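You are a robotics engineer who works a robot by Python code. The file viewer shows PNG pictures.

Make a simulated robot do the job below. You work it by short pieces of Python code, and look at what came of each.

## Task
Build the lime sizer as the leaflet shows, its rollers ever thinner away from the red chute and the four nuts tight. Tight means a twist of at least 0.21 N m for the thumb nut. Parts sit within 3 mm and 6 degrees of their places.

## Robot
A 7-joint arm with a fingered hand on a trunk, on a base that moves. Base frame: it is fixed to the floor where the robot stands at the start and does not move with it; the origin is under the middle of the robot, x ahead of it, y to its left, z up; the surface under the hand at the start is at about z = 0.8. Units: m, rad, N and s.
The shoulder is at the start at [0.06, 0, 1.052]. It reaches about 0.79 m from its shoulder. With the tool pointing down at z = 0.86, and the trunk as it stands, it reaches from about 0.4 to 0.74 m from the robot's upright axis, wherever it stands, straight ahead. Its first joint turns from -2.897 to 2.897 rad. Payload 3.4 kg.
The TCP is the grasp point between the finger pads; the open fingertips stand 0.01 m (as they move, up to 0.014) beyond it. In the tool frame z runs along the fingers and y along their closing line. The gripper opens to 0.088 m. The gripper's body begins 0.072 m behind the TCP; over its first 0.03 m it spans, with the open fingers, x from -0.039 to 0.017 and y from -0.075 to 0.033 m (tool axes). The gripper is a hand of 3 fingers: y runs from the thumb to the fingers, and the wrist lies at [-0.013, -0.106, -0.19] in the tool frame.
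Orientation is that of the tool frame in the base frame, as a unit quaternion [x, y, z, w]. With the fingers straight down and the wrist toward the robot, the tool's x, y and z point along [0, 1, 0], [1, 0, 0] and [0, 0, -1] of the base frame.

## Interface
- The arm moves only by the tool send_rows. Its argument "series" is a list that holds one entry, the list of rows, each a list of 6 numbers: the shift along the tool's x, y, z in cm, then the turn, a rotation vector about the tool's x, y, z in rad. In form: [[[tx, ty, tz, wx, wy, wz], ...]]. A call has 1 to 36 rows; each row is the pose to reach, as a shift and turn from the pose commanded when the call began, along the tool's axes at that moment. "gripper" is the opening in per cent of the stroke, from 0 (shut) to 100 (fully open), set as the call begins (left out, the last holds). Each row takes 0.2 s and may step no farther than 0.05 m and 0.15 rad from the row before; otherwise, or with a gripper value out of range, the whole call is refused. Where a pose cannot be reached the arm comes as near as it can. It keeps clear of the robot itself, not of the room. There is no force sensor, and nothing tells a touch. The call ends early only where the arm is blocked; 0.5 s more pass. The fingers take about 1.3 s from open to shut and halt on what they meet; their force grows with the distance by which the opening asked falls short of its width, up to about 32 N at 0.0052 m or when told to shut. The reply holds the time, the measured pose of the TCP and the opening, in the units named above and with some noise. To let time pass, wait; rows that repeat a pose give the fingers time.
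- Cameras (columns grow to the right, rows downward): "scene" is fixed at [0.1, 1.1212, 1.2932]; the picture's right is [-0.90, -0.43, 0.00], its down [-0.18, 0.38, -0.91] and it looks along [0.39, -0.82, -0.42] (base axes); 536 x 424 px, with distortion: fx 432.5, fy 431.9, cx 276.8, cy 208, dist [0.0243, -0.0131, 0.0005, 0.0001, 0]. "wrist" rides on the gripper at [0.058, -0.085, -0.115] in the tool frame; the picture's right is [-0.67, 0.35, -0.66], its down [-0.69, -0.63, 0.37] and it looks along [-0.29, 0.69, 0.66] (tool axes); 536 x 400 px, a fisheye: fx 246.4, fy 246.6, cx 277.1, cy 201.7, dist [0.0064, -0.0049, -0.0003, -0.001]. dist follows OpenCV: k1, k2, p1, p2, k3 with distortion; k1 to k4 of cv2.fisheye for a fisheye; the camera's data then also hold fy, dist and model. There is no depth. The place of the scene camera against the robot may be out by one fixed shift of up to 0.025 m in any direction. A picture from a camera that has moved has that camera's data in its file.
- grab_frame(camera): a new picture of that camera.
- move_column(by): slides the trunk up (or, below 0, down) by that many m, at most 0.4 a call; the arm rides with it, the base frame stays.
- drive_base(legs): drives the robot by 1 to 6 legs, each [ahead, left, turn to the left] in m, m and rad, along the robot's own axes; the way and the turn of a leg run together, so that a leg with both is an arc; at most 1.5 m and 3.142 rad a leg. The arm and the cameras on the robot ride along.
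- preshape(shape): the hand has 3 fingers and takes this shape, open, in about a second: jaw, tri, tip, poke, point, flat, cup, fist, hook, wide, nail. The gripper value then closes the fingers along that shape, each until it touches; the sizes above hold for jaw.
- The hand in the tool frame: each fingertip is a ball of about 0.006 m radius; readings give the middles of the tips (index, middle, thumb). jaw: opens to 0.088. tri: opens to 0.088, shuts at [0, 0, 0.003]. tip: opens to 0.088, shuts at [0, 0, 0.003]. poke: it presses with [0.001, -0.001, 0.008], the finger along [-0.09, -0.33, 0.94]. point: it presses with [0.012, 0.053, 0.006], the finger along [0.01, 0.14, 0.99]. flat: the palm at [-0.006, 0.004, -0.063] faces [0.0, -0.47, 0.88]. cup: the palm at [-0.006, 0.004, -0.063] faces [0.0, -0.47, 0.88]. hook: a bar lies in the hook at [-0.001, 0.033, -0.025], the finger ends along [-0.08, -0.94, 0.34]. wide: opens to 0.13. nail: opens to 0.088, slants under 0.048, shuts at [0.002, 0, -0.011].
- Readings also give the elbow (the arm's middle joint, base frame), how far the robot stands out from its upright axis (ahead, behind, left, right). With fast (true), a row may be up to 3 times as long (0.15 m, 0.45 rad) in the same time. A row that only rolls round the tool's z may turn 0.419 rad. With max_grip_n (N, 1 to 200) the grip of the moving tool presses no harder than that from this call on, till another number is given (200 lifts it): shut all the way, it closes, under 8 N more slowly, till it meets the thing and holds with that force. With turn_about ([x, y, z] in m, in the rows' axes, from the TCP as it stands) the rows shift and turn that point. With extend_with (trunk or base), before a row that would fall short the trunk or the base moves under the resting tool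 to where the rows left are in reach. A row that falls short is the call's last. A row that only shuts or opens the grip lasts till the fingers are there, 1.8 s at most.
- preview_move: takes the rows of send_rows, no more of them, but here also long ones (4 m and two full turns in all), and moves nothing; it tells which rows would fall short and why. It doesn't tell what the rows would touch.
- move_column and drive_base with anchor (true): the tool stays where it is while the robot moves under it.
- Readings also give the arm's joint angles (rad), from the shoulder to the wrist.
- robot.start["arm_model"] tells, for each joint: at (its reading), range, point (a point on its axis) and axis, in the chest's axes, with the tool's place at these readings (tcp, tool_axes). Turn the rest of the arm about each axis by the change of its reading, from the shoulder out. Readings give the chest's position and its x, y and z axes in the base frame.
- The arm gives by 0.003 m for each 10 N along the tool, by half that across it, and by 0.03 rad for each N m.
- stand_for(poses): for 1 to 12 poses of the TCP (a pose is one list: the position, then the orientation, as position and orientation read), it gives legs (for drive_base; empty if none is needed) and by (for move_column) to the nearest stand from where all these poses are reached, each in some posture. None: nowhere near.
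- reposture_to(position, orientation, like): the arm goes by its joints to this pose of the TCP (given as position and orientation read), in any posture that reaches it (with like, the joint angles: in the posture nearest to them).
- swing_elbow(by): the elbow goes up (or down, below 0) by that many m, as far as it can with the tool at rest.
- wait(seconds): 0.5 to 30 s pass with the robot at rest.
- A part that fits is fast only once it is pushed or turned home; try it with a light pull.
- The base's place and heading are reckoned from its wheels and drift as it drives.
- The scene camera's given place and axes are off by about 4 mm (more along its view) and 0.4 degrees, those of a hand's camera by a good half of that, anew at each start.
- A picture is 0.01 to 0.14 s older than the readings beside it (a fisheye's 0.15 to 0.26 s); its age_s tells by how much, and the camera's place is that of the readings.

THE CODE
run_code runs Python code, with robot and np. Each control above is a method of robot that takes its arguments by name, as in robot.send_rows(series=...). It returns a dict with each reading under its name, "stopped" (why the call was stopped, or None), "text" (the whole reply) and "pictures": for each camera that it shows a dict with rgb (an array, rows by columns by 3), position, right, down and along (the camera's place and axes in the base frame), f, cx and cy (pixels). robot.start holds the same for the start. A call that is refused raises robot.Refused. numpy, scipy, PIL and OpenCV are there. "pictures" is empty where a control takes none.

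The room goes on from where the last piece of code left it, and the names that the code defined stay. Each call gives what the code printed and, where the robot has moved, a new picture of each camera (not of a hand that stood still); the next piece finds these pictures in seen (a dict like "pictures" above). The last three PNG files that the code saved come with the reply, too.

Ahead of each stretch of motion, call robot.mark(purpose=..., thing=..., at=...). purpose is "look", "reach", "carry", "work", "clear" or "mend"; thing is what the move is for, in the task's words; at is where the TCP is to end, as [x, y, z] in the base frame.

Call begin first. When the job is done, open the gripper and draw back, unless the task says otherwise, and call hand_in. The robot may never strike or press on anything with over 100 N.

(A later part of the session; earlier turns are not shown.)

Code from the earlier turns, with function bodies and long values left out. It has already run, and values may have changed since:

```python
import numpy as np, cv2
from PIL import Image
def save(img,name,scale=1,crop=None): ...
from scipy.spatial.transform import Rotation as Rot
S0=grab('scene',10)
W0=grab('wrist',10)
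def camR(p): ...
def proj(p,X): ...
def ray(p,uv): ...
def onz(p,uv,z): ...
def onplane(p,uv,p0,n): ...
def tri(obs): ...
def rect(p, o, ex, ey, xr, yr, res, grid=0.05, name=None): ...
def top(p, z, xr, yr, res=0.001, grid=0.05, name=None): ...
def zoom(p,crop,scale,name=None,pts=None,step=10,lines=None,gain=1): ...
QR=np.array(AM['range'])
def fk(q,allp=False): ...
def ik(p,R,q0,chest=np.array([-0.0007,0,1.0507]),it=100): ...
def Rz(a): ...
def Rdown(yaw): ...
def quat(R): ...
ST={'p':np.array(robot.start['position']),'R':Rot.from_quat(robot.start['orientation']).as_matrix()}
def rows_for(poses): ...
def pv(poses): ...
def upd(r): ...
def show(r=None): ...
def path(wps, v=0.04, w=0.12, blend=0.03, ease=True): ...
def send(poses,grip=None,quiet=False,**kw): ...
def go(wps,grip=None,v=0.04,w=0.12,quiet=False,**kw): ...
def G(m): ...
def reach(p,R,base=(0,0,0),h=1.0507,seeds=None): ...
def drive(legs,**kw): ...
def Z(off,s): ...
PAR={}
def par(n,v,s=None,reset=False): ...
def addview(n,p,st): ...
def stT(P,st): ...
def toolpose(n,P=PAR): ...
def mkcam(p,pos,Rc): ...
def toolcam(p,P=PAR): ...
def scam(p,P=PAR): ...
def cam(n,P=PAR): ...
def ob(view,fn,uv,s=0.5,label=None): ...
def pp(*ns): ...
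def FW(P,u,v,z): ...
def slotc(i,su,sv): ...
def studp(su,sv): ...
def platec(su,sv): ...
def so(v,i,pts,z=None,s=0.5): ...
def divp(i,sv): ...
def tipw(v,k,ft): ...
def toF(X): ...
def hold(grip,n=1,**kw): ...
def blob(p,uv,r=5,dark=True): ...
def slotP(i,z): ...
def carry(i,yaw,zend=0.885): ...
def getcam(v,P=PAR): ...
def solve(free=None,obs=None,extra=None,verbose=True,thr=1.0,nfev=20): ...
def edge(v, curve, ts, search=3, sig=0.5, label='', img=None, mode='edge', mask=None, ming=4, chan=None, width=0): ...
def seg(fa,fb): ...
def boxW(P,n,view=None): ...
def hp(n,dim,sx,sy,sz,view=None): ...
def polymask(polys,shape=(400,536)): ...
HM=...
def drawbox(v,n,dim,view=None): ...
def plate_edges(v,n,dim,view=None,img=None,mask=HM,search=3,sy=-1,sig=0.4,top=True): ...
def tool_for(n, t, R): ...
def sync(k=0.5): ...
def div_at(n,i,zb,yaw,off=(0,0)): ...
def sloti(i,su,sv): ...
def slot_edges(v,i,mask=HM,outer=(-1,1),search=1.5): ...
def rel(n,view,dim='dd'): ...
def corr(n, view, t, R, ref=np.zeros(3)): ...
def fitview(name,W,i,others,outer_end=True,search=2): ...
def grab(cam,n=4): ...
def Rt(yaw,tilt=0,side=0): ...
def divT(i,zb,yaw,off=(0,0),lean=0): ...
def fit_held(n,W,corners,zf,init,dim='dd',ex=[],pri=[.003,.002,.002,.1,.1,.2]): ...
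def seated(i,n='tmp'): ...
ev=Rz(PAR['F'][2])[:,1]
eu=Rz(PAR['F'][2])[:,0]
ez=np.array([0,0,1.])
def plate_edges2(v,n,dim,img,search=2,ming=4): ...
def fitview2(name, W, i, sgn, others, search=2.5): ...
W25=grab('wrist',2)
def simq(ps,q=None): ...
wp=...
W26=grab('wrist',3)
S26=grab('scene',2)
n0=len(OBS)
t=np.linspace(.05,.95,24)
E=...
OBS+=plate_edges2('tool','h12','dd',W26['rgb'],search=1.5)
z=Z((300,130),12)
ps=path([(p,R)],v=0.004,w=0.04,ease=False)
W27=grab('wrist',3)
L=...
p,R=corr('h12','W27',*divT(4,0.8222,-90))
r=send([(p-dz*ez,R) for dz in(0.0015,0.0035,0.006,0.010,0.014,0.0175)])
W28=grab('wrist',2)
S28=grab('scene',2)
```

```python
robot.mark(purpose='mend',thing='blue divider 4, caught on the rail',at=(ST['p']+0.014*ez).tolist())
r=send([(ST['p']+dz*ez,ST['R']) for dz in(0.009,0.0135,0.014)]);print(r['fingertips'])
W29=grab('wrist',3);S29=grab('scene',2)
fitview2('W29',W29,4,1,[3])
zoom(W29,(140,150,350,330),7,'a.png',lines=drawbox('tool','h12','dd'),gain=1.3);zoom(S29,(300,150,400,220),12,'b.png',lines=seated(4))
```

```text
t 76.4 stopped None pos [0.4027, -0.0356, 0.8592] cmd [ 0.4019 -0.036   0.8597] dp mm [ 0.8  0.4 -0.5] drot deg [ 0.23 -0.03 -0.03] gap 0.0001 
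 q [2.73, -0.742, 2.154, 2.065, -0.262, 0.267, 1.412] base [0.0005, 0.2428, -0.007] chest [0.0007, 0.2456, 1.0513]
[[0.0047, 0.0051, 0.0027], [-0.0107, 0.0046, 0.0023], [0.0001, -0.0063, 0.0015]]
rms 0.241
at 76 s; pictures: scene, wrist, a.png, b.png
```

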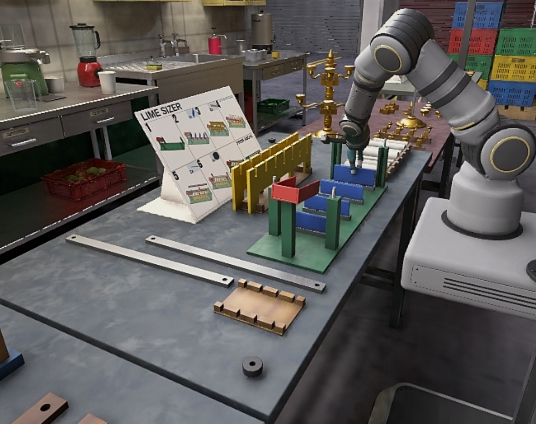

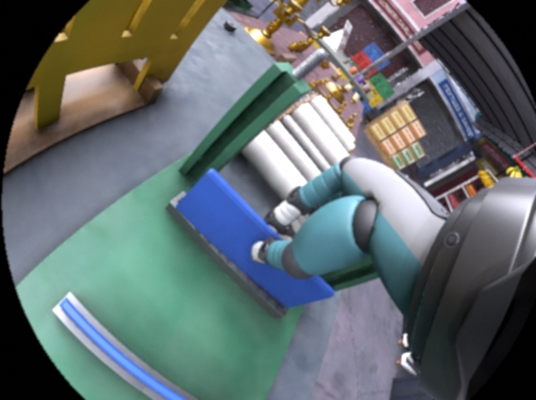

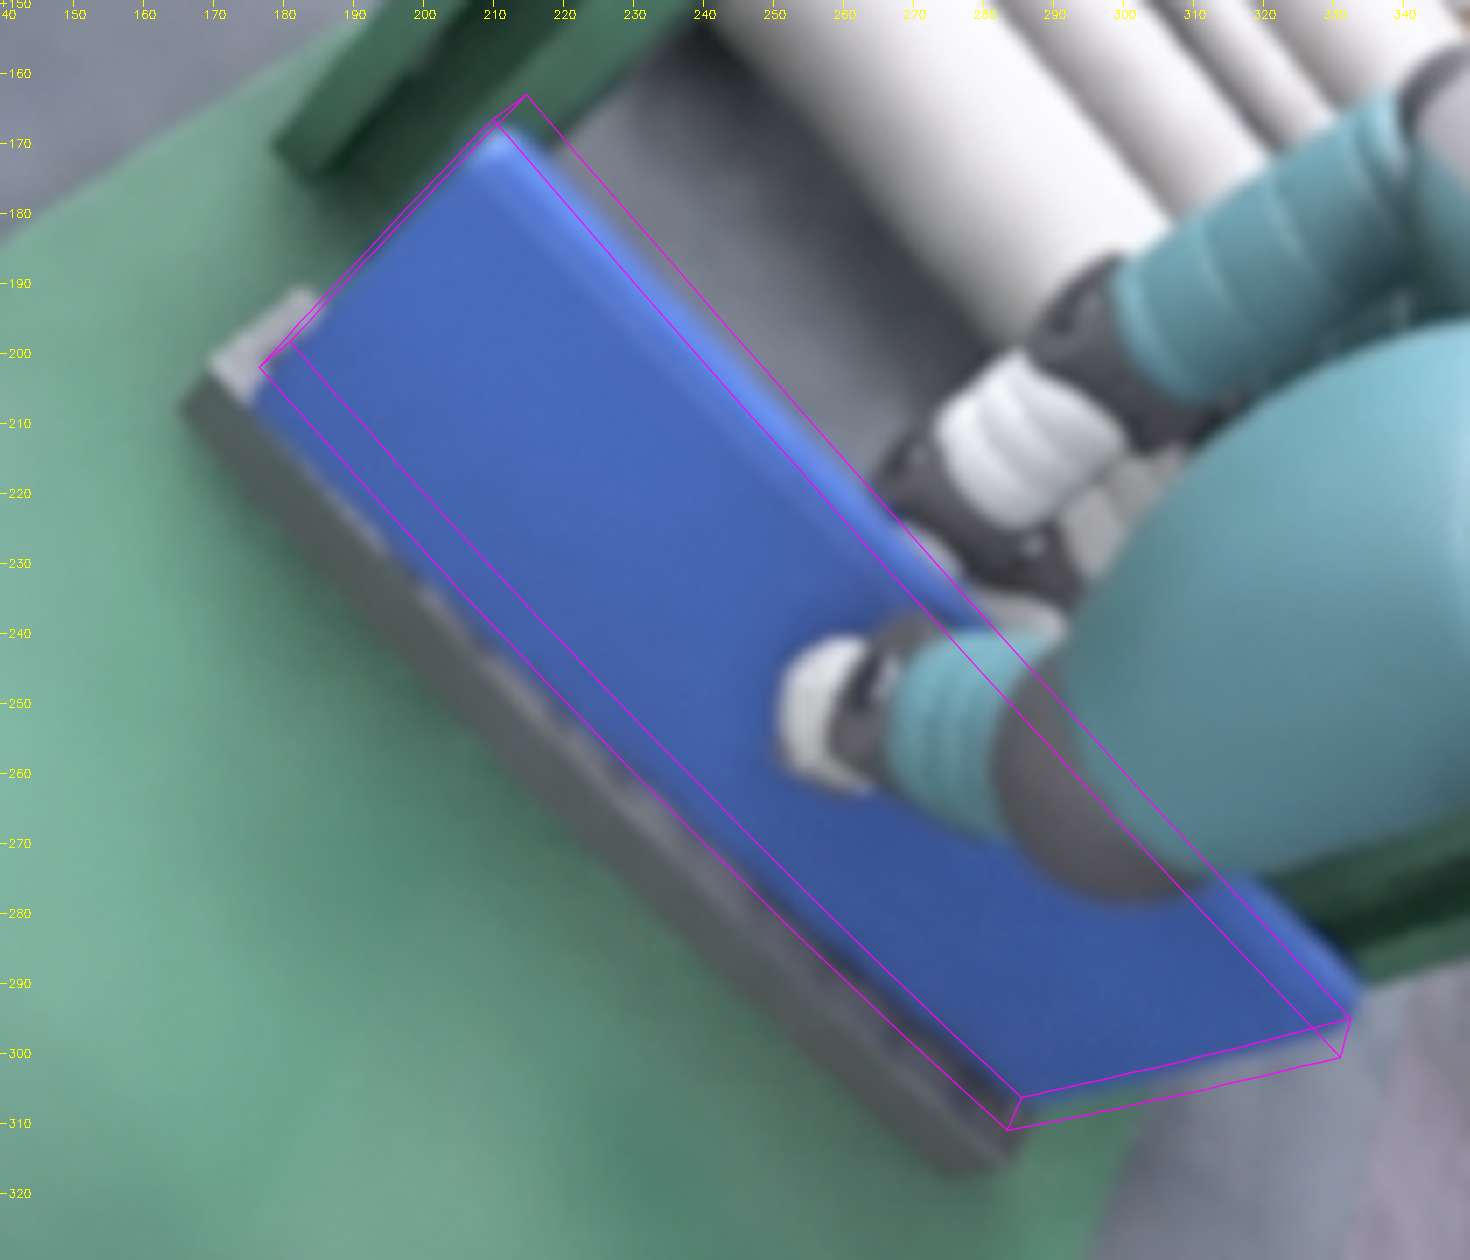

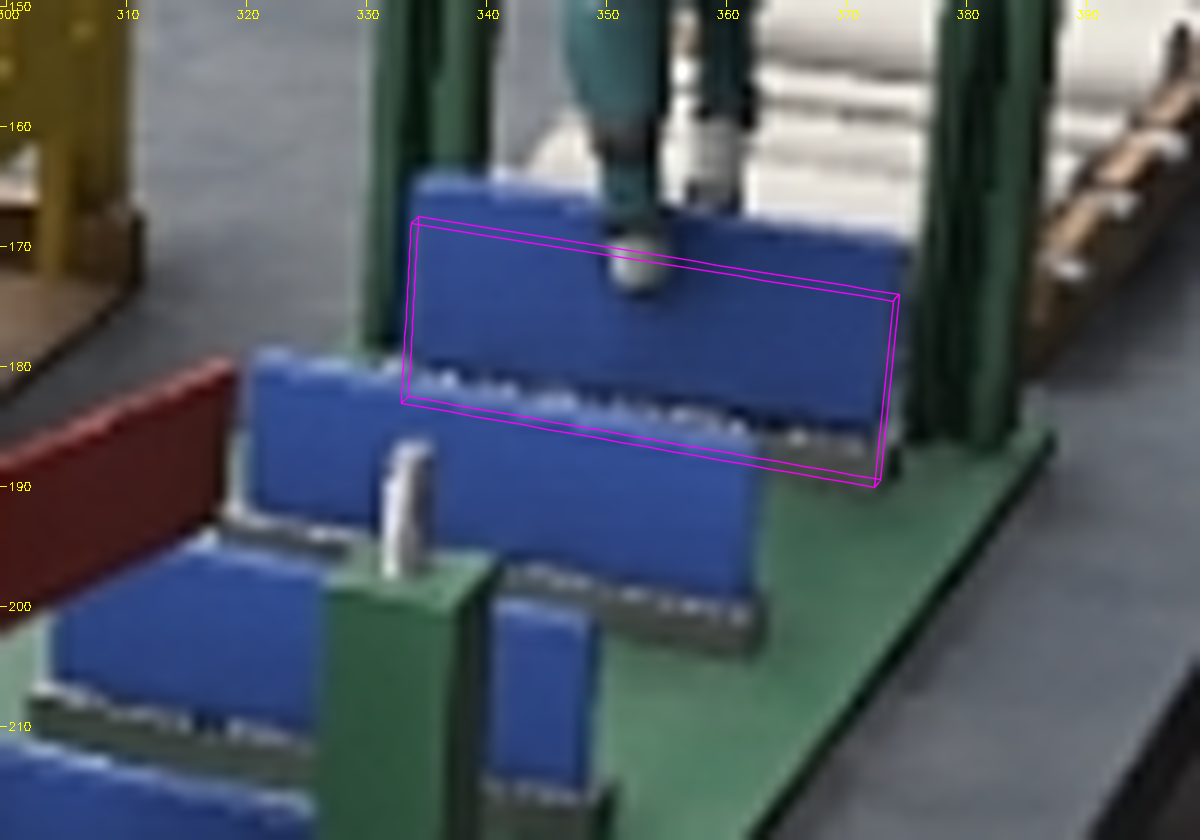

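```python
z=Z((140,150),7)
fit_held('h13',W29,{(-1,-1,1):(1020,1112),(1,-1,1):(245,408),(1,0,0):(490,125),(-1,0,0):(1366,1000)},z,PAR['h12'],pri=[.002,.002,.001,.1,.1,.2])
print(rel('h13','W29'))
p,R=corr('h13','W29',*divT(4,0.8195,-90));print(p-ST['p'])
ps=path([(p,R)],v=0.004,w=0.04,ease=False);ps+=[(p-0.001*ez,R),(p-0.003*ez,R),(p-0.0055*ez,R)];r=send(ps);print(r['fingertips'])
W30=grab('wrist',2);S30=grab('scene',2)
zoom(W30,(140,150,350,330),7,'a.png',lines=drawbox('tool','h13','dd'),gain=1.3);zoom(S30,(300,150,400,220),12,'b.png',lines=seated(4))
```

```text
rms 0.554
h13 [-1.5889  2.8454 -9.678 ] [ 6.7186 -0.9667  2.1869] 4
[[-0.0614 -0.1654  0.8201]
 [ 0.0592 -0.156   0.8198]
 [-0.0613 -0.1662  0.868 ]
 [ 0.0594 -0.1568  0.8677]]
[ 0.0011 -0.0015 -0.0005]
t 77.8 stopped None pos [0.4042, -0.0378, 0.8536] cmd [ 0.403  -0.0375  0.8538] dp mm [ 1.2 -0.3 -0.2] drot deg [-0.15 -0.06  0.03] gap 0.0001 
 q [2.714, -0.81, 2.145, 2.028, -0.218, 0.318, 1.473] base [0.0006, 0.2429, -0.007] chest [0.001, 0.2457, 1.0514]
[[0.0047, 0.0051, 0.0027], [-0.0107, 0.0046, 0.0023], [0.0001, -0.0063, 0.0015]]
at 78 s; pictures: scene, wrist, a.png, b.png
```

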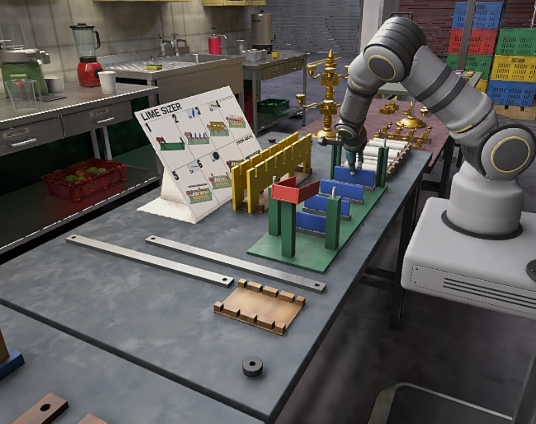

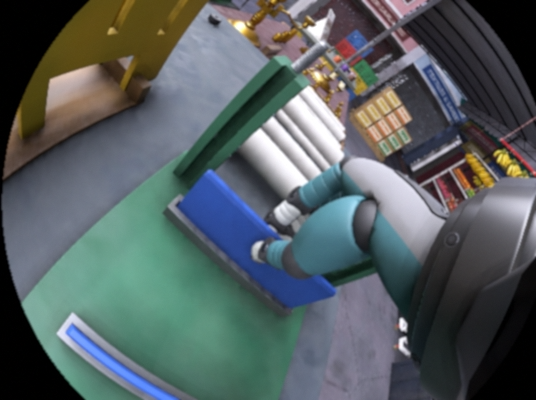

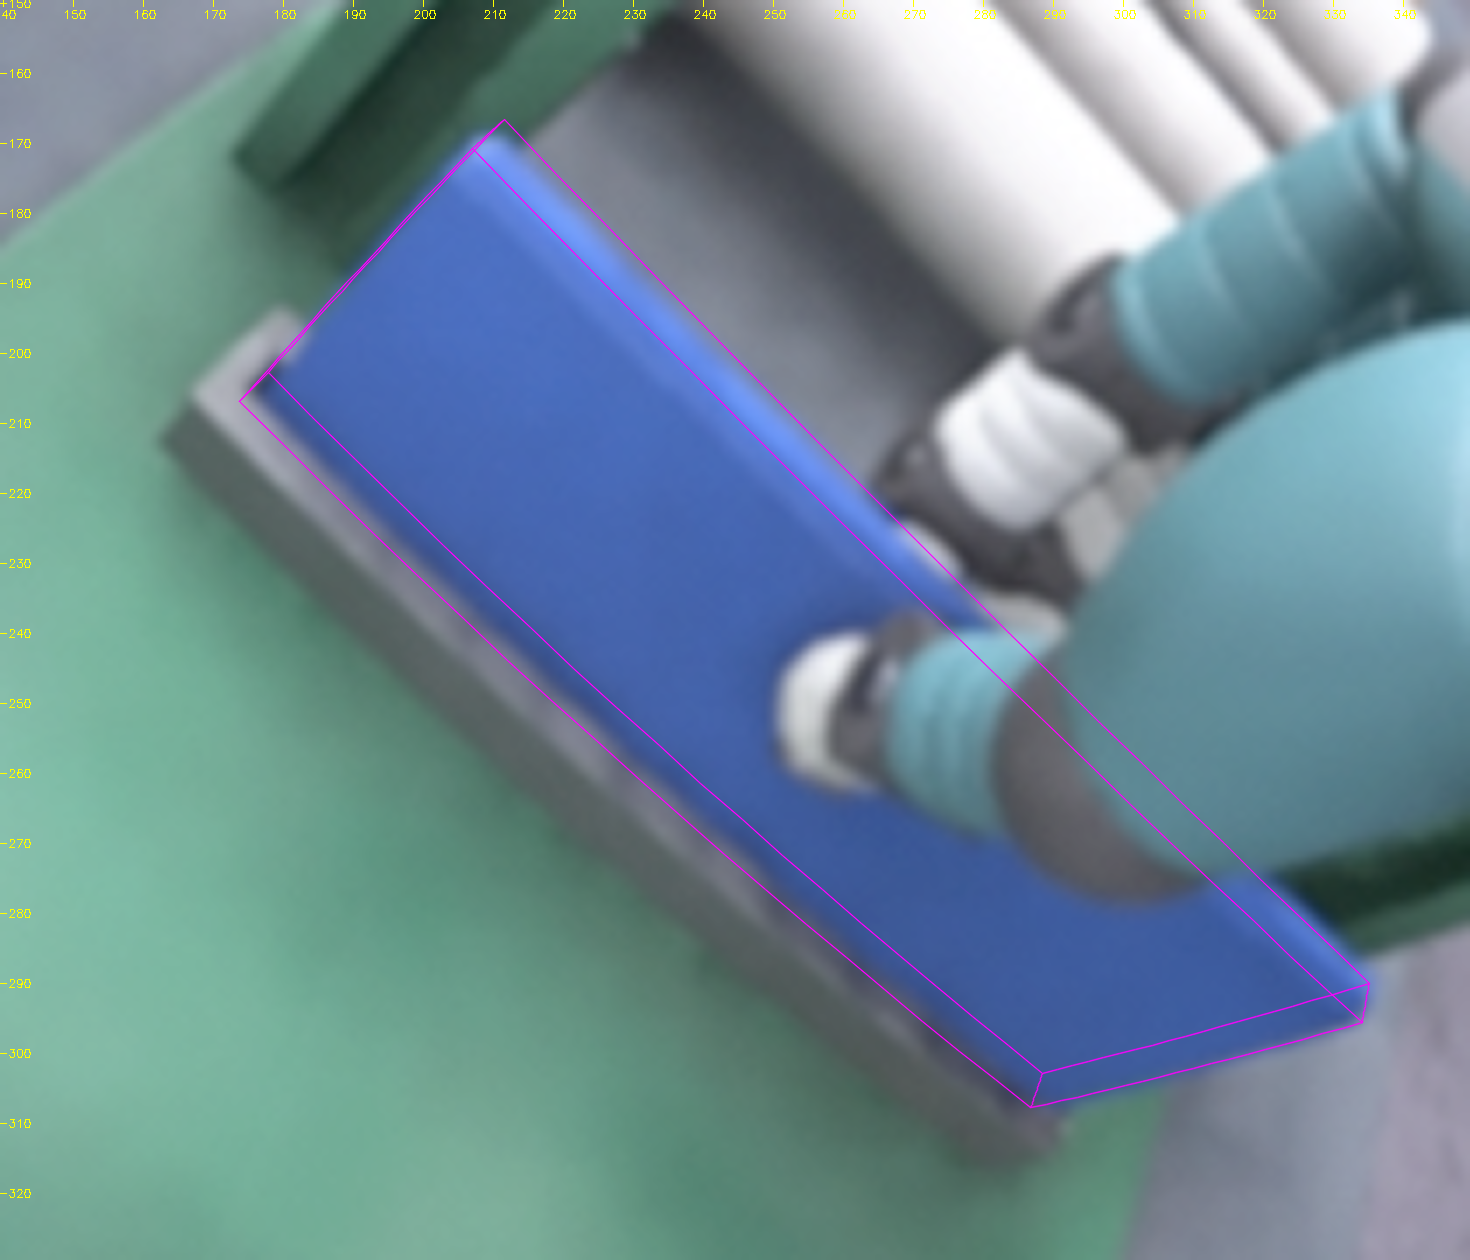

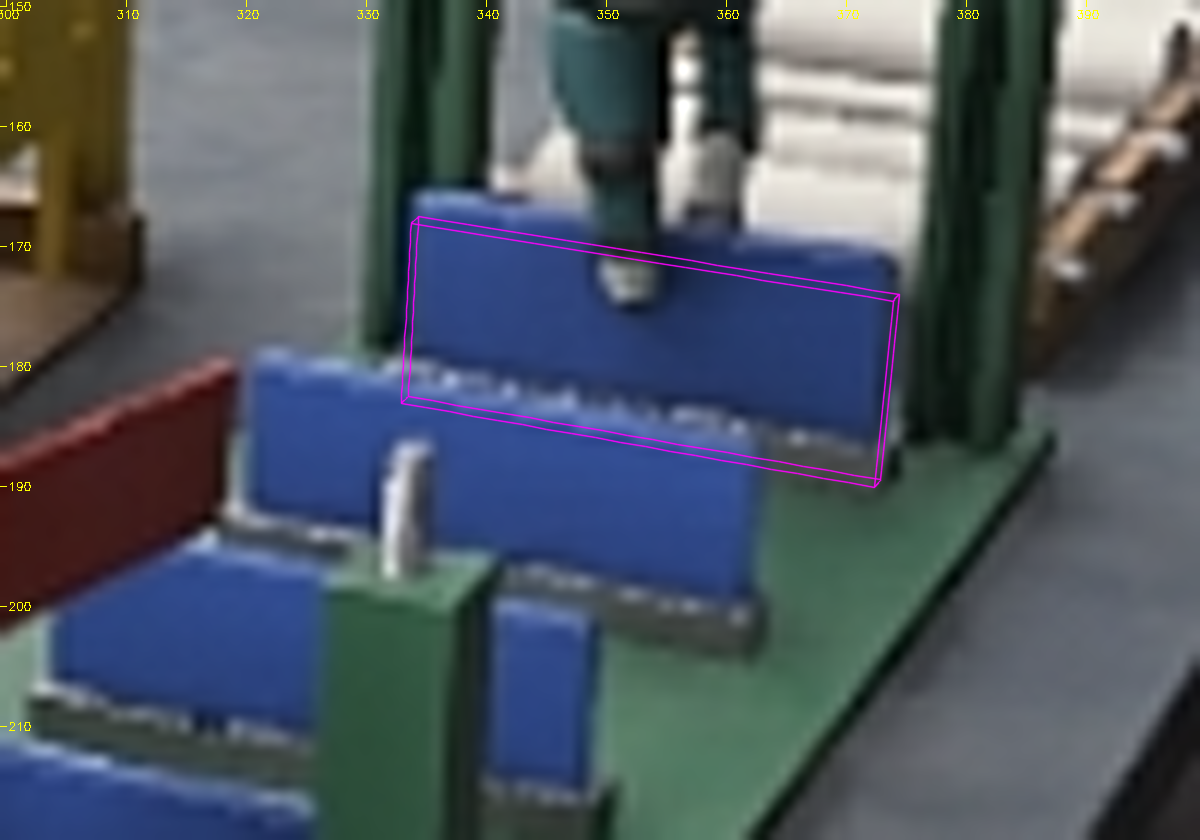

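```python
robot.mark(purpose='work',thing='blue divider 4 into its slot',at=(ST['p']-0.008*ez).tolist())
r=send([(ST['p']-dz*ez,ST['R']) for dz in(0.003,0.006,0.0085)])
W31=grab('wrist',2);S31=grab('scene',2)
zoom(S31,(300,150,400,220),10,'a.png',lines=seated(4));zoom(S0,(222,122,322,222),13,'b.png');zoom(W0,(62,22,222,207),7,'c.png')
```

```text
t 78.7 stopped None pos [0.4028, -0.0374, 0.8463] cmd [ 0.403  -0.0375  0.8453] dp mm [-0.2  0.1  1. ] drot deg [-0.26 -0.06  0.03] gap 0.0001 
 q [2.719, -0.833, 2.155, 2.03, -0.208, 0.3, 1.482] base [0.0005, 0.2428, -0.007] chest [0.0007, 0.2459, 1.0515]
at 79 s; pictures: scene, wrist, a.png, b.png, c.png
```

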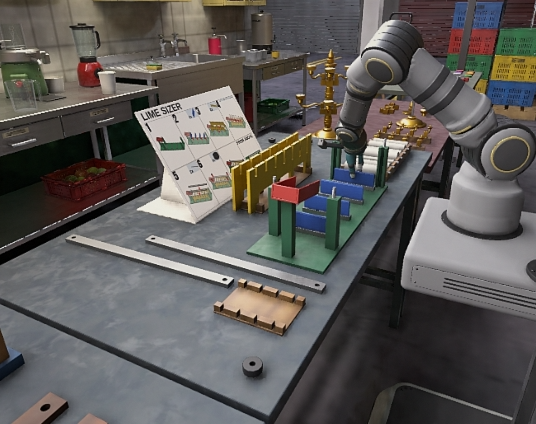

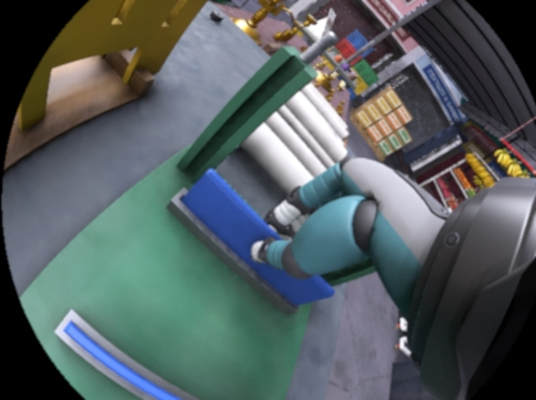

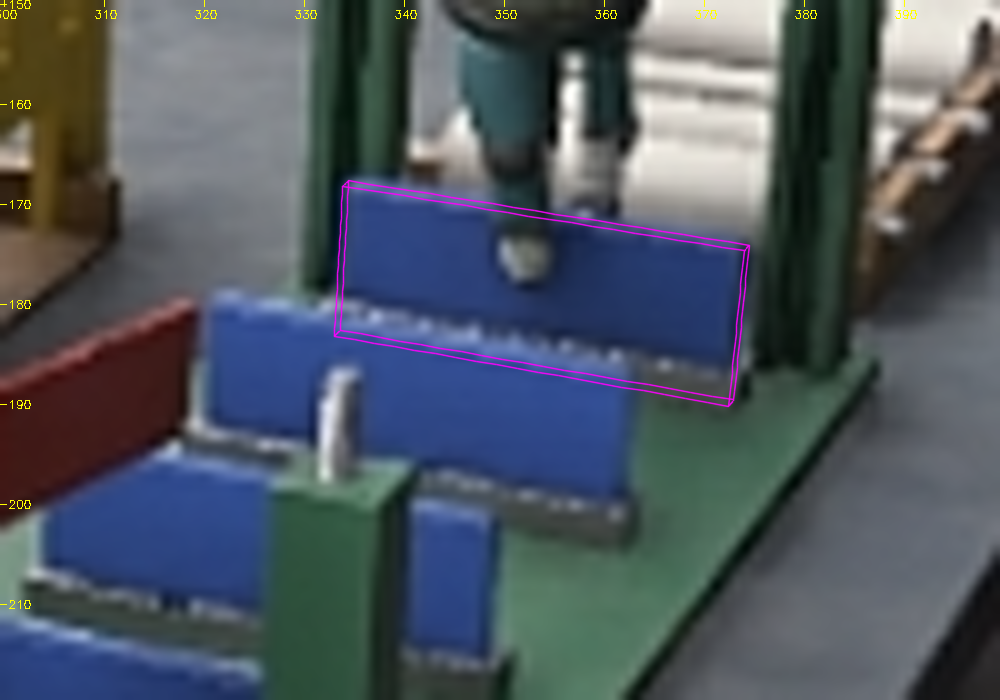

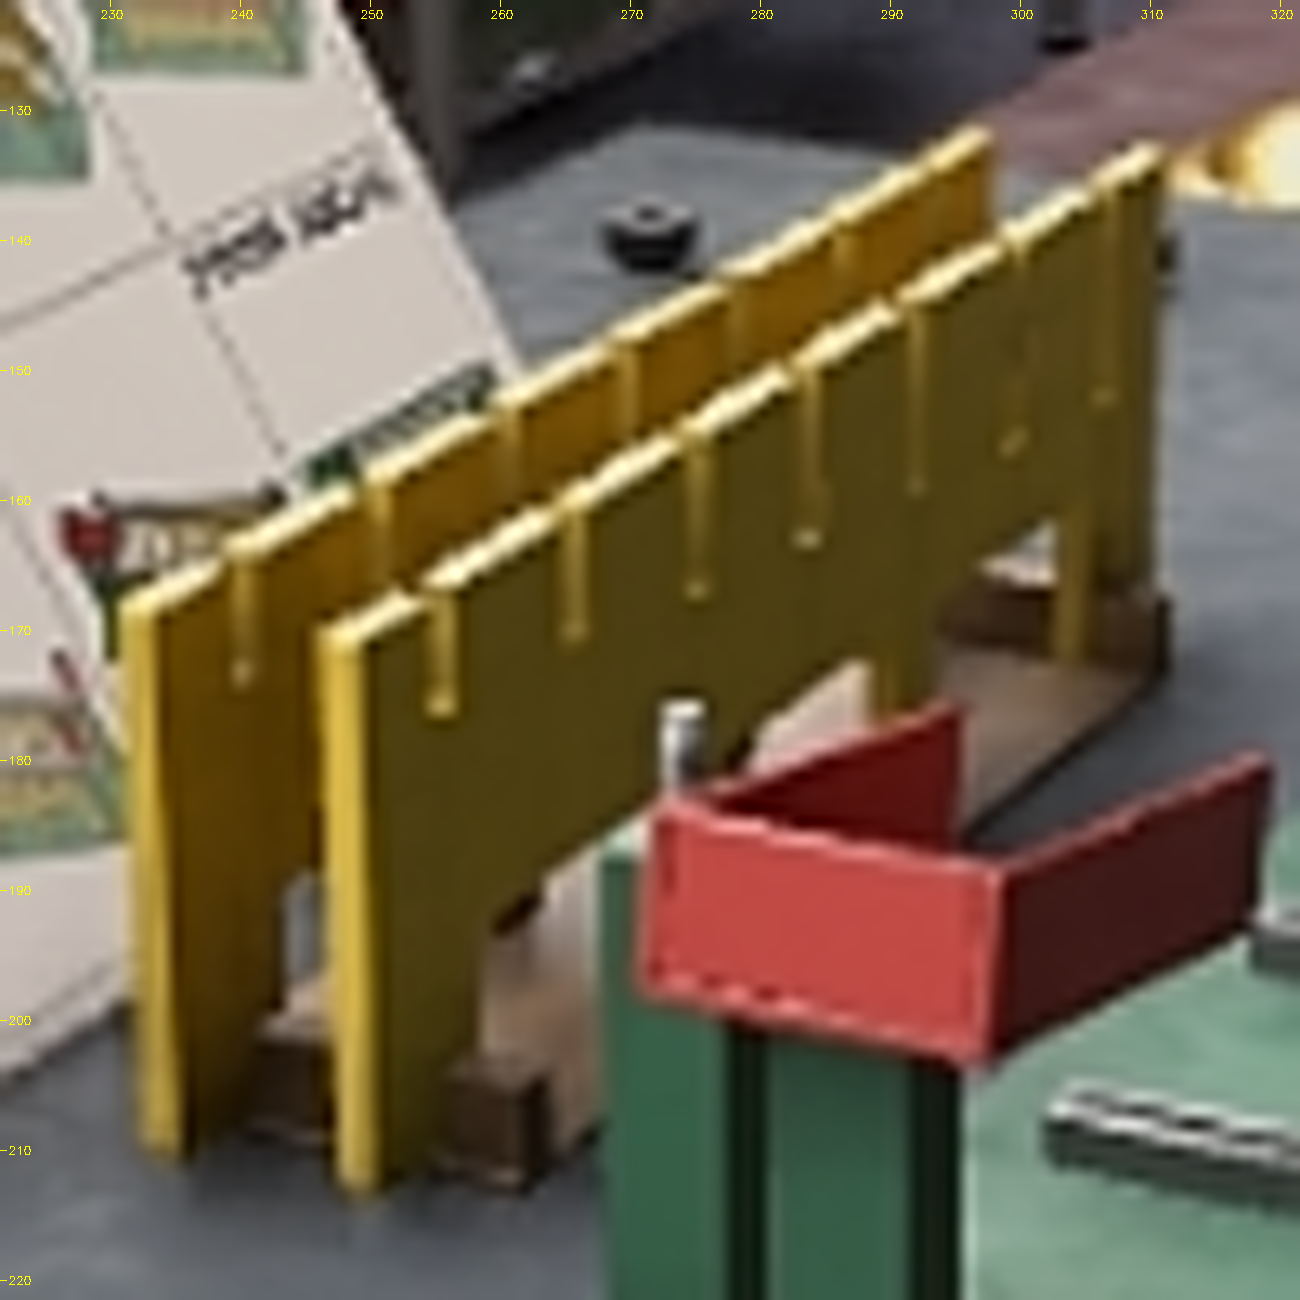

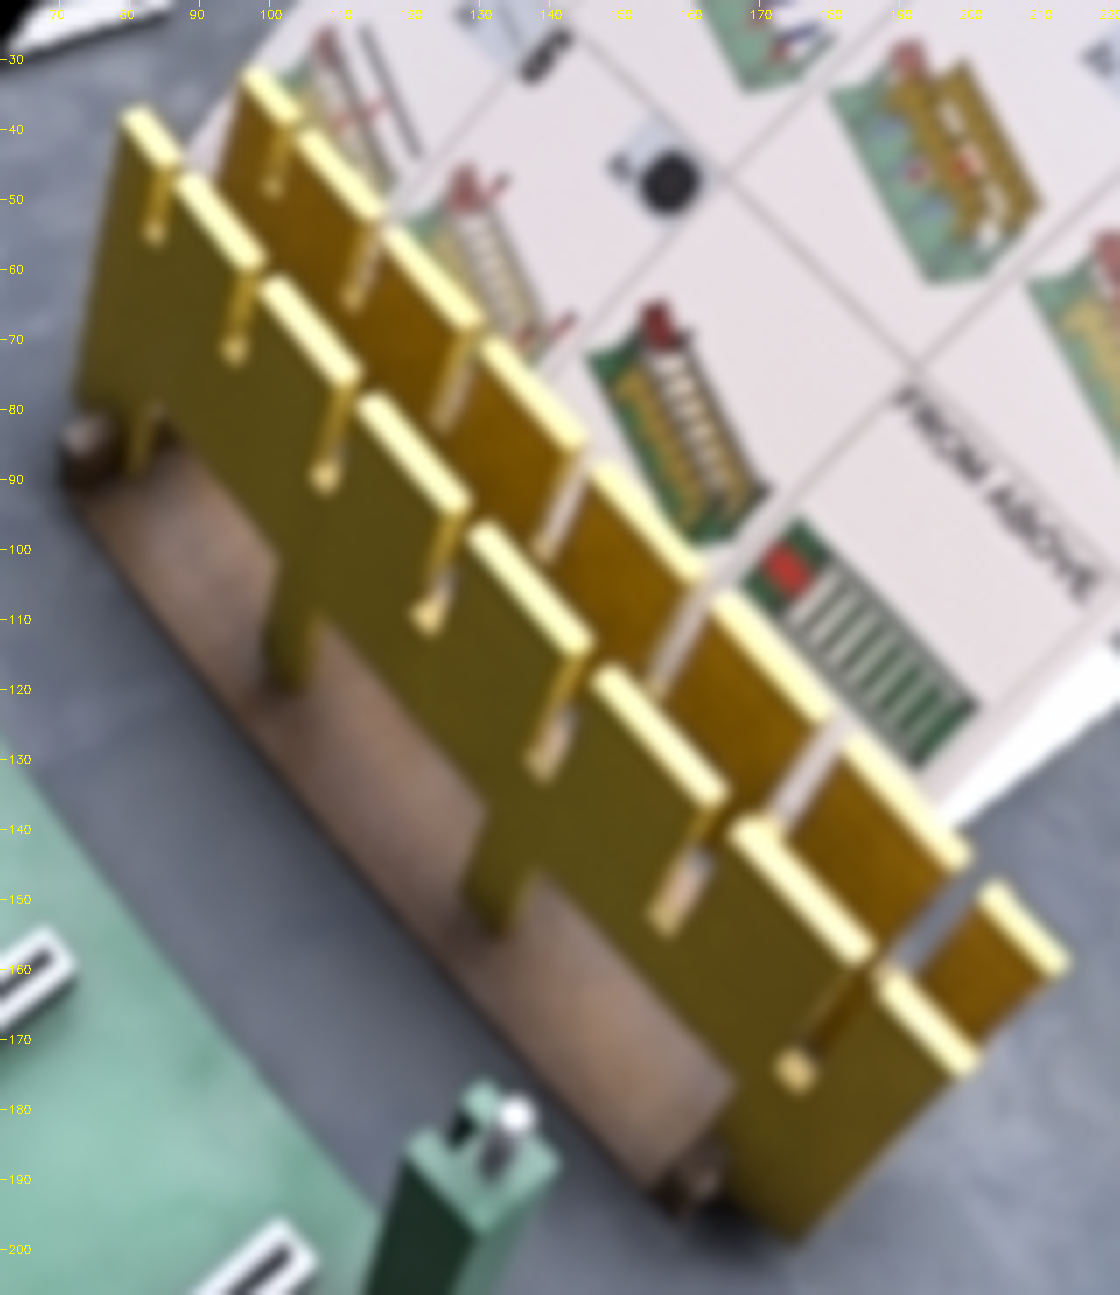

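```python
par('yd',[0.387,0.008,0.12],[.01,.002,.01]);
rv=Rot.from_matrix(Rt(0)).as_rotvec()
par('y1',np.r_[0.585,0.062,0.923,rv],[.02]*3+[.03]*3);par('y2',np.r_[0.63,0.061,0.923,rv],[.02]*3+[.03]*3)
n0=len(OBS)
z=Z((222,122),13)
ob('S',hp('y1','yd',1,0,0),z(342,634),.4,'y1');ob('S',hp('y1','yd',-1,0,0),z(1150,147),.4,'y1');ob('S',hp('y1','yd',1,0,1),z(360,1193),.4,'y1')
ob('S',hp('y2','yd',1,0,0),z(138,601),.4,'y2');ob('S',hp('y2','yd',-1,0,0),z(978,131),.4,'y2');ob('S',hp('y2','yd',1,0,1),z(163,1160),.4,'y2')
z=Z((62,22),7)
ob('W0',hp('y1','yd',1,0,0),z(131,111),.5,'y1');ob('W0',hp('y1','yd',-1,0,0),z(971,1067),.5,'y1');ob('W0',hp('y1','yd',-1,-1,1),z(793,1250),.7,'y1')
ob('W0',hp('y2','yd',1,0,0),z(251,71),.5,'y2');ob('W0',hp('y2','yd',-1,0,0),z(1062,970),.5,'y2')
z=Z((0,20),5);ob('W1',hp('y1','yd',1,0,0),z(759,441),.5,'y1');ob('W1',hp('y2','yd',1,0,0),z(842,394),.5,'y2');ob('W1',hp('y1','yd',1,-1,1),z(673,631),.7,'y1')
z=Z((160,280),6);ob('W2',hp('y1','yd',-1,0,0),z(1222,243),.5,'y1');ob('W2',hp('y2','yd',-1,0,0),z(1238,147),.5,'y2')
z=Z((20,170),6);ob('W2',hp('y1','yd',1,-1,1),z(1188,352),.7,'y1')
solve(['yd','y1','y2'],OBS[n0:],[])
for v in('W0','W1'):
    for n in('y1','y2'):OBS+=edge(v,seg(hp(n,'yd',-1,0,0),hp(n,'yd',1,0,0)),np.linspace(.02,.98,30) if v=='W0' else np.linspace(.3,.98,20),2,.4,'top',mode='bright',width=4,ming=15)
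solve(['yd','y1','y2'],OBS[n0:],[]);pp('yd','y1','y2')
for n in('y1','y2'):print(n,np.degrees(Rot.from_matrix(Rt(0).T@boxW(PAR,n)[1]).as_rotvec()))
t,R=boxW(PAR,'y1')
a=rect(cam('W0'),t-0.004*R[:,1],R[:,0],R[:,2],(0.21,-0.21),(-0.02,0.14),0.0003,0.02)
b=rect(cam('W1'),t-0.004*R[:,1],R[:,0],R[:,2],(0.21,-0.21),(-0.02,0.14),0.0003,0.02)
Image.fromarray(np.vstack([a,b])).save('a.png')
a=rect(cam('W0'),t,R[:,0],R[:,1],(0.21,-0.21),(0.07,-0.02),0.0003,0.02)
b=rect(cam('W1'),t,R[:,0],R[:,1],(0.21,-0.21),(0.07,-0.02),0.0003,0.02)
Image.fromarray(np.vstack([a,b])).save('b.png')
ims=[]
for v,su,sv in(('W2',1,1),('W2',-1,1),('W0',1,-1),('W0',-1,-1),('W1',1,1),('W7',-1,1),('W21',1,-1),('W26',1,-1)):
    ims.append(rect(cam(v),FW(PAR,0,0,0.926),ev,eu,(sv*0.2+0.025,sv*0.2-0.025),(su*0.07+0.025,su*0.07-0.025),0.00014,0.01)[:357,:357])
Image.fromarray(np.vstack([np.hstack(ims[:4]),np.hstack(ims[4:])])).save('c.png');pp('stud')
```

```text
rms 0.339
rms 0.322
yd [0.3887 0.0062 0.1186] +- [0.0008 0.0017 0.001 ]
y1 [0.586  0.0556 0.923  2.2483 2.1774 0.0172] +- [0.0005 0.0005 0.0006 0.0055 0.0059 0.0107]
y2 [0.6313 0.0565 0.9222 2.2531 2.186  0.006 ] +- [0.0006 0.0006 0.0006 0.0066 0.0068 0.0123]
y1 [-0.9208 -0.0137  0.0571]
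y2 [-0.246   0.065  -0.0468]
stud [0.0702 0.2032 0.951 ] +- [0.0002 0.0004 0.0007]
at 79 s; pictures: a.png, b.png, c.png
```

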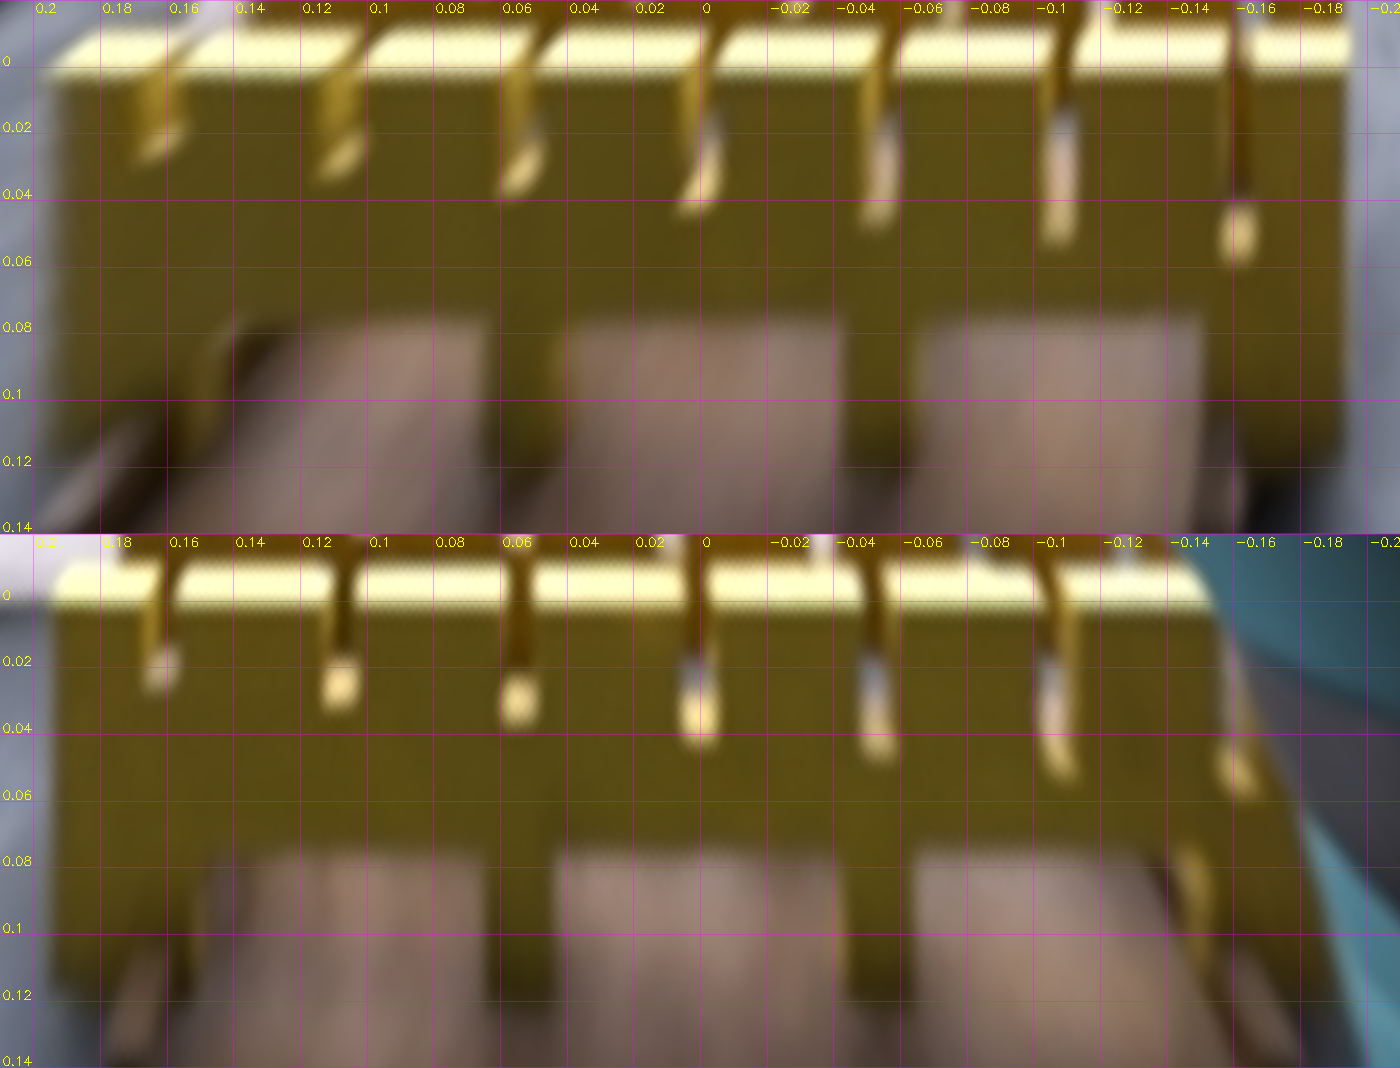

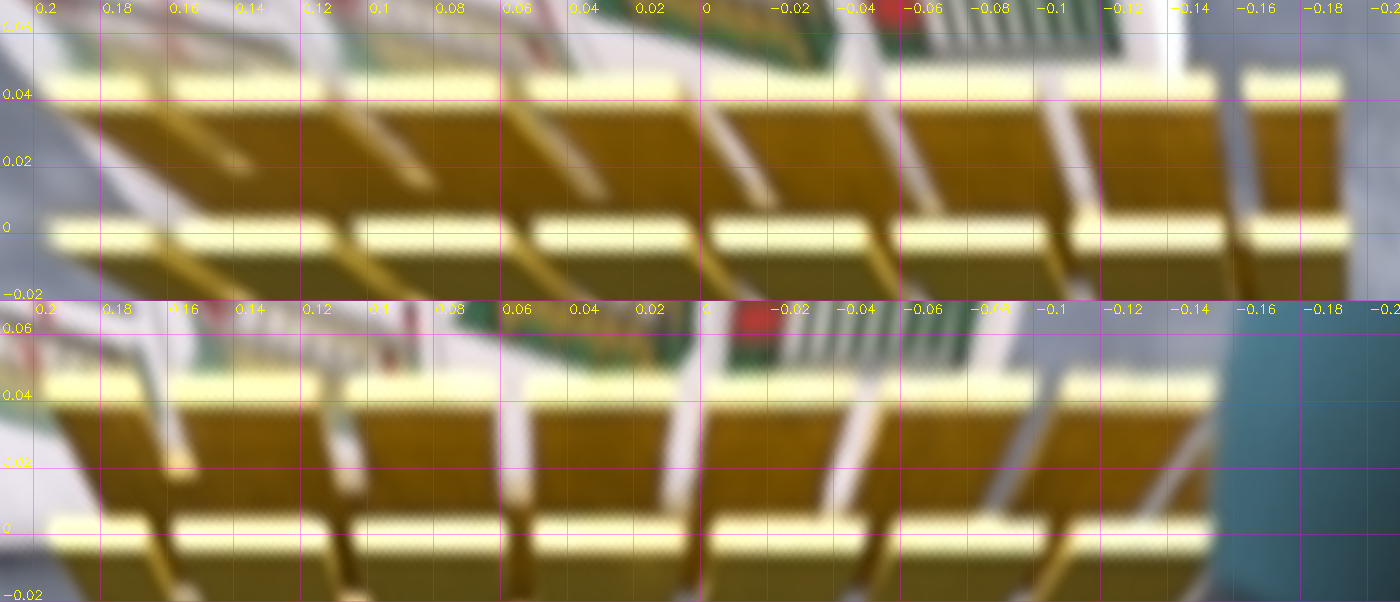

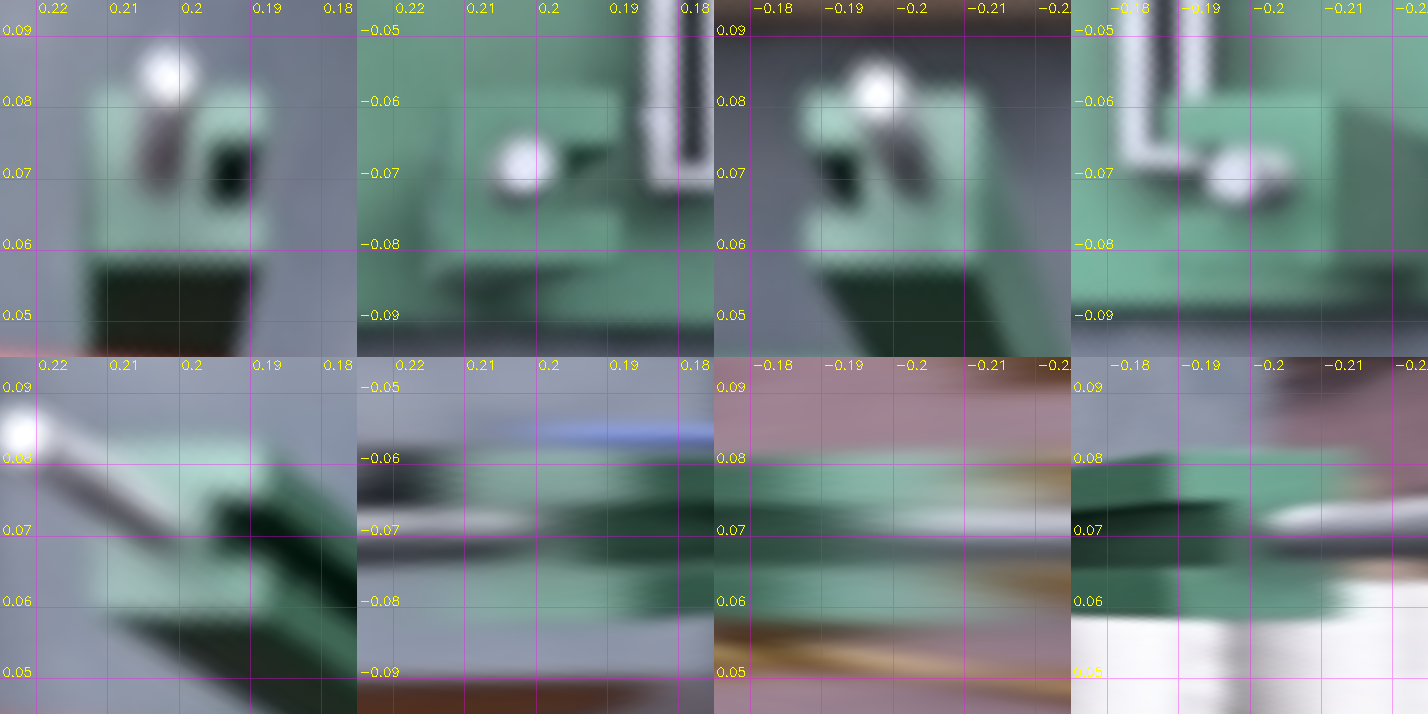

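```python
def simpath(wps,q,base,h=1.052,start=None,w=0.14):
    sv=(ST['p'],ST['R'])
    if start is not None: ST['p'],ST['R']=np.array(start[0],float),start[1]
    ps=path(wps,w=w);ST['p'],ST['R']=sv
    Rb=Rz(base[2]);c=np.array([base[0],base[1]+0.003,h]);out=[]
    for a,b in ps:
        q,e=ik(Rb.T@(a-c),Rb.T@b,q,np.zeros(3));pts=fk(q,True)[2];out.append((q,e,Rb@pts[3]+c))
    Qs=np.array([o[0] for o in out]);mg=np.minimum(Qs-QR[:,0],QR[:,1]-Qs).min(0)
    print('  q',np.round(q,2),'err',round(max(o[1] for o in out),4),'elb',np.round(out[-1][2],2),'minz',round(min(o[2][2] for o in out),2),'margin',np.round(mg,2),'step',np.round(np.abs(np.diff(Qs,axis=0)).max() if len(Qs)>1 else 0,2))
    return q
rol=[np.array([0.405,-0.15-0.057*i,0.83]) for i in range(7)]
for base in [(0,-0.05,0),(-0.02,-0.03,0),(0,-0.1,0)]:
  for nm,q0 in (('flip',np.array([1.5,-0.6,2.1,1.8,-0.1,0.6,1.0])),('normal',np.array([-0.2,0.5,0,1.5,0,0.6,0]))):
    print(base,nm)
    cur=([0.586,0.07,0.96],Rt(0,4));q=reach(*cur,base,1.052,[q0])[0][0]
    for seq in [[([0.586,0.07,0.905],Rt(0,4)),([0.586,0.07,1.06],None),(FW(PAR,0.07,0.016,1.06),None),(FW(PAR,0.07,0.016,0.908),None)],
                [([0.55,0.1,0.98],None),([0.631,0.07,0.905],None),([0.61,0.07,1.08],None),(FW(PAR,-0.07,0.016,1.08),None),(FW(PAR,-0.07,0.016,0.908),None)],
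                [([0.36,0.1,1.02],Rt(-10)),(rol[3]+[0,0,.2],Rt(-90)),(rol[3],None),(rol[3]+[0,0,.2],None),(FW(PAR,0,0.162,1.02),None),(FW(PAR,0,0.162,0.91),None)],
                [(FW(PAR,0,0.162,1.02),None),(rol[6]+[0,0,.2],None),(rol[6],None),(rol[6]+[0,0,.2],None),(FW(PAR,0,-0.162,1.02),None),(FW(PAR,0,-0.162,0.87),None)]]:
        q=simpath(seq,q,base,start=cur);R_=cur[1]
        for s in seq: R_=s[1] if s[1] is not None else R_
        cur=(seq[-1][0],R_)
```

```text
(0, -0.05, 0) flip
  q [ 1.77 -0.46  2.21  2.09 -0.23  0.17  0.85] err 0.0001 elb [0.11 0.08 1.28] minz 1.25 margin [0.45 0.87 0.   0.48 2.41 1.38 2.15] step 0.24
  q [ 1.59  0.06  2.45  2.52 -1.34  0.58  2.02] err 0.0001 elb [ 0.08 -0.04  1.31] minz 1.23 margin [0.39 0.75 0.   0.04 1.52 0.86 0.98] step 0.4
  q [-1.1   1.15 -0.54  0.71  0.04  1.83  2.34] err 0.0104 elb [0.19 0.17 1.13] minz 1.13 margin [0.82 0.91 0.12 0.06 1.31 0.   0.33] step 0.83
  q [-1.14  0.58 -0.9   2.07 -0.21  0.91  2.03] err 0.0097 elb [0.15 0.09 1.26] minz 1.14 margin [1.52 0.93 1.29 0.49 2.21 0.   0.68] step 0.32
(0, -0.05, 0) normal
  q [-0.89  0.31 -0.38  2.09 -1.07  0.29  1.56] err 0.0001 elb [0.14 0.03 1.29] minz 1.26 margin [1.98 1.51 2.18 0.48 1.79 1.34 1.44] step 0.21
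  q [-0.14 -0.06  0.7   2.52 -1.28  0.52  1.99] err 0.0001 elb [ 0.07 -0.02  1.31] minz 1.24 margin [2.06 1.05 1.86 0.04 1.58 1.15 1.01] step 0.31
  q [-1.1   1.15 -0.54  0.71  0.04  1.83  2.34] err 0.0104 elb [0.19 0.17 1.13] minz 1.13 margin [1.76 0.91 1.9  0.06 1.8  0.   0.46] step 0.67
  q [-1.14  0.58 -0.9   2.07 -0.21  0.91  2.03] err 0.0097 elb [0.15 0.09 1.26] minz 1.14 margin [1.52 0.93 1.29 0.49 2.21 0.   0.68] step 0.32
(-0.02, -0.03, 0) flip
  q [ 1.88 -0.48  2.23  2.05  0.07  0.15  0.5 ] err 0.0001 elb [0.11 0.1  1.27] minz 1.24 margin [0.37 0.82 0.   0.51 2.33 1.36 2.44] step 0.26
  q [ 1.69  0.06  2.43  2.52 -1.41  0.51  1.99] err 0.0001 elb [ 0.06 -0.02  1.31] minz 1.22 margin [0.32 0.69 0.   0.04 1.46 0.92 1.01] step 0.52
  q [-1.07  1.14 -0.57  0.75  0.04  1.79  2.29] err 0.0065 elb [0.18 0.18 1.14] minz 1.14 margin [0.8  0.92 0.14 0.06 1.34 0.   0.39] step 0.72
  q [-1.02  0.61 -0.86  2.01 -0.23  0.89  1.98] err 0.0059 elb [0.15 0.1  1.25] minz 1.14 margin [1.68 0.95 1.42 0.55 2.33 0.   0.73] step 0.3
(-0.02, -0.03, 0) normal
  q [-0.84  0.35 -0.42  2.05 -0.97  0.23  1.41] err 0.0001 elb [0.13 0.05 1.29] minz 1.25 margin [2.02 1.47 2.14 0.51 1.89 1.38 1.59] step 0.2
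  q [ 0.08 -0.07  0.81  2.52 -1.34  0.44  1.96] err 0.0001 elb [ 0.05 -0.    1.31] minz 1.23 margin [2.14 1.05 1.76 0.04 1.53 1.21 1.04] step 0.36
  q [-1.07  1.14 -0.57  0.75  0.04  1.79  2.29] err 0.0065 elb [0.18 0.18 1.14] minz 1.14 margin [1.79 0.92 1.8  0.06 1.79 0.   0.51] step 0.72
  q [-1.02  0.61 -0.86  2.01 -0.23  0.89  1.98] err 0.0059 elb [0.15 0.1  1.25] minz 1.14 margin [1.68 0.95 1.42 0.55 2.33 0.   0.73] step 0.3
(0, -0.1, 0) flip
  q [ 1.78 -0.52  2.32  1.96 -0.36  0.27  1.07] err 0.0 elb [0.12 0.04 1.27] minz 1.24 margin [0.54 0.82 0.   0.6  2.45 1.32 1.93] step 0.17
  q [ 1.46 -0.12  2.42  2.37 -1.14  0.57  1.96] err 0.0001 elb [ 0.08 -0.04  1.31] minz 1.22 margin [0.46 0.7  0.   0.2  1.72 0.89 1.04] step 0.25
  q [-1.02  1.34 -0.42  0.28 -0.    2.01  2.42] err 0.041 elb [0.21 0.12 1.08] minz 1.08 margin [0.92 0.71 0.15 0.21 1.35 0.   0.32] step 1.15
  q [-1.22  0.64 -0.88  1.98 -0.13  1.    2.07] err 0.0403 elb [0.14 0.06 1.25] minz 1.1 margin [1.46 0.78 1.25 0.31 2.21 0.   0.6 ] step 0.29
(0, -0.1, 0) normal
  q [-1.04  0.41 -0.44  1.96 -0.88  0.36  1.48] err 0.0 elb [0.14 0.01 1.28] minz 1.25 margin [1.83 1.45 2.13 0.6  1.98 1.28 1.52] step 0.14
  q [-0.71  0.09  0.26  2.37 -1.24  0.65  2.02] err 0.0001 elb [ 0.1  -0.05  1.31] minz 1.23 margin [1.9  1.23 2.17 0.2  1.62 1.05 0.98] step 0.21
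  q [-1.02  1.34 -0.42  0.28 -0.    2.01  2.42] err 0.041 elb [0.21 0.12 1.08] minz 1.08 margin [1.75 0.71 1.95 0.21 1.75 0.   0.56] step 0.76
  q [-1.22  0.64 -0.88  1.98 -0.13  1.    2.07] err 0.0403 elb [0.14 0.06 1.25] minz 1.1 margin [1.46 0.78 1.25 0.31 2.21 0.   0.6 ] step 0.29
at 79 s; pictures: none, as the robot has not moved
```

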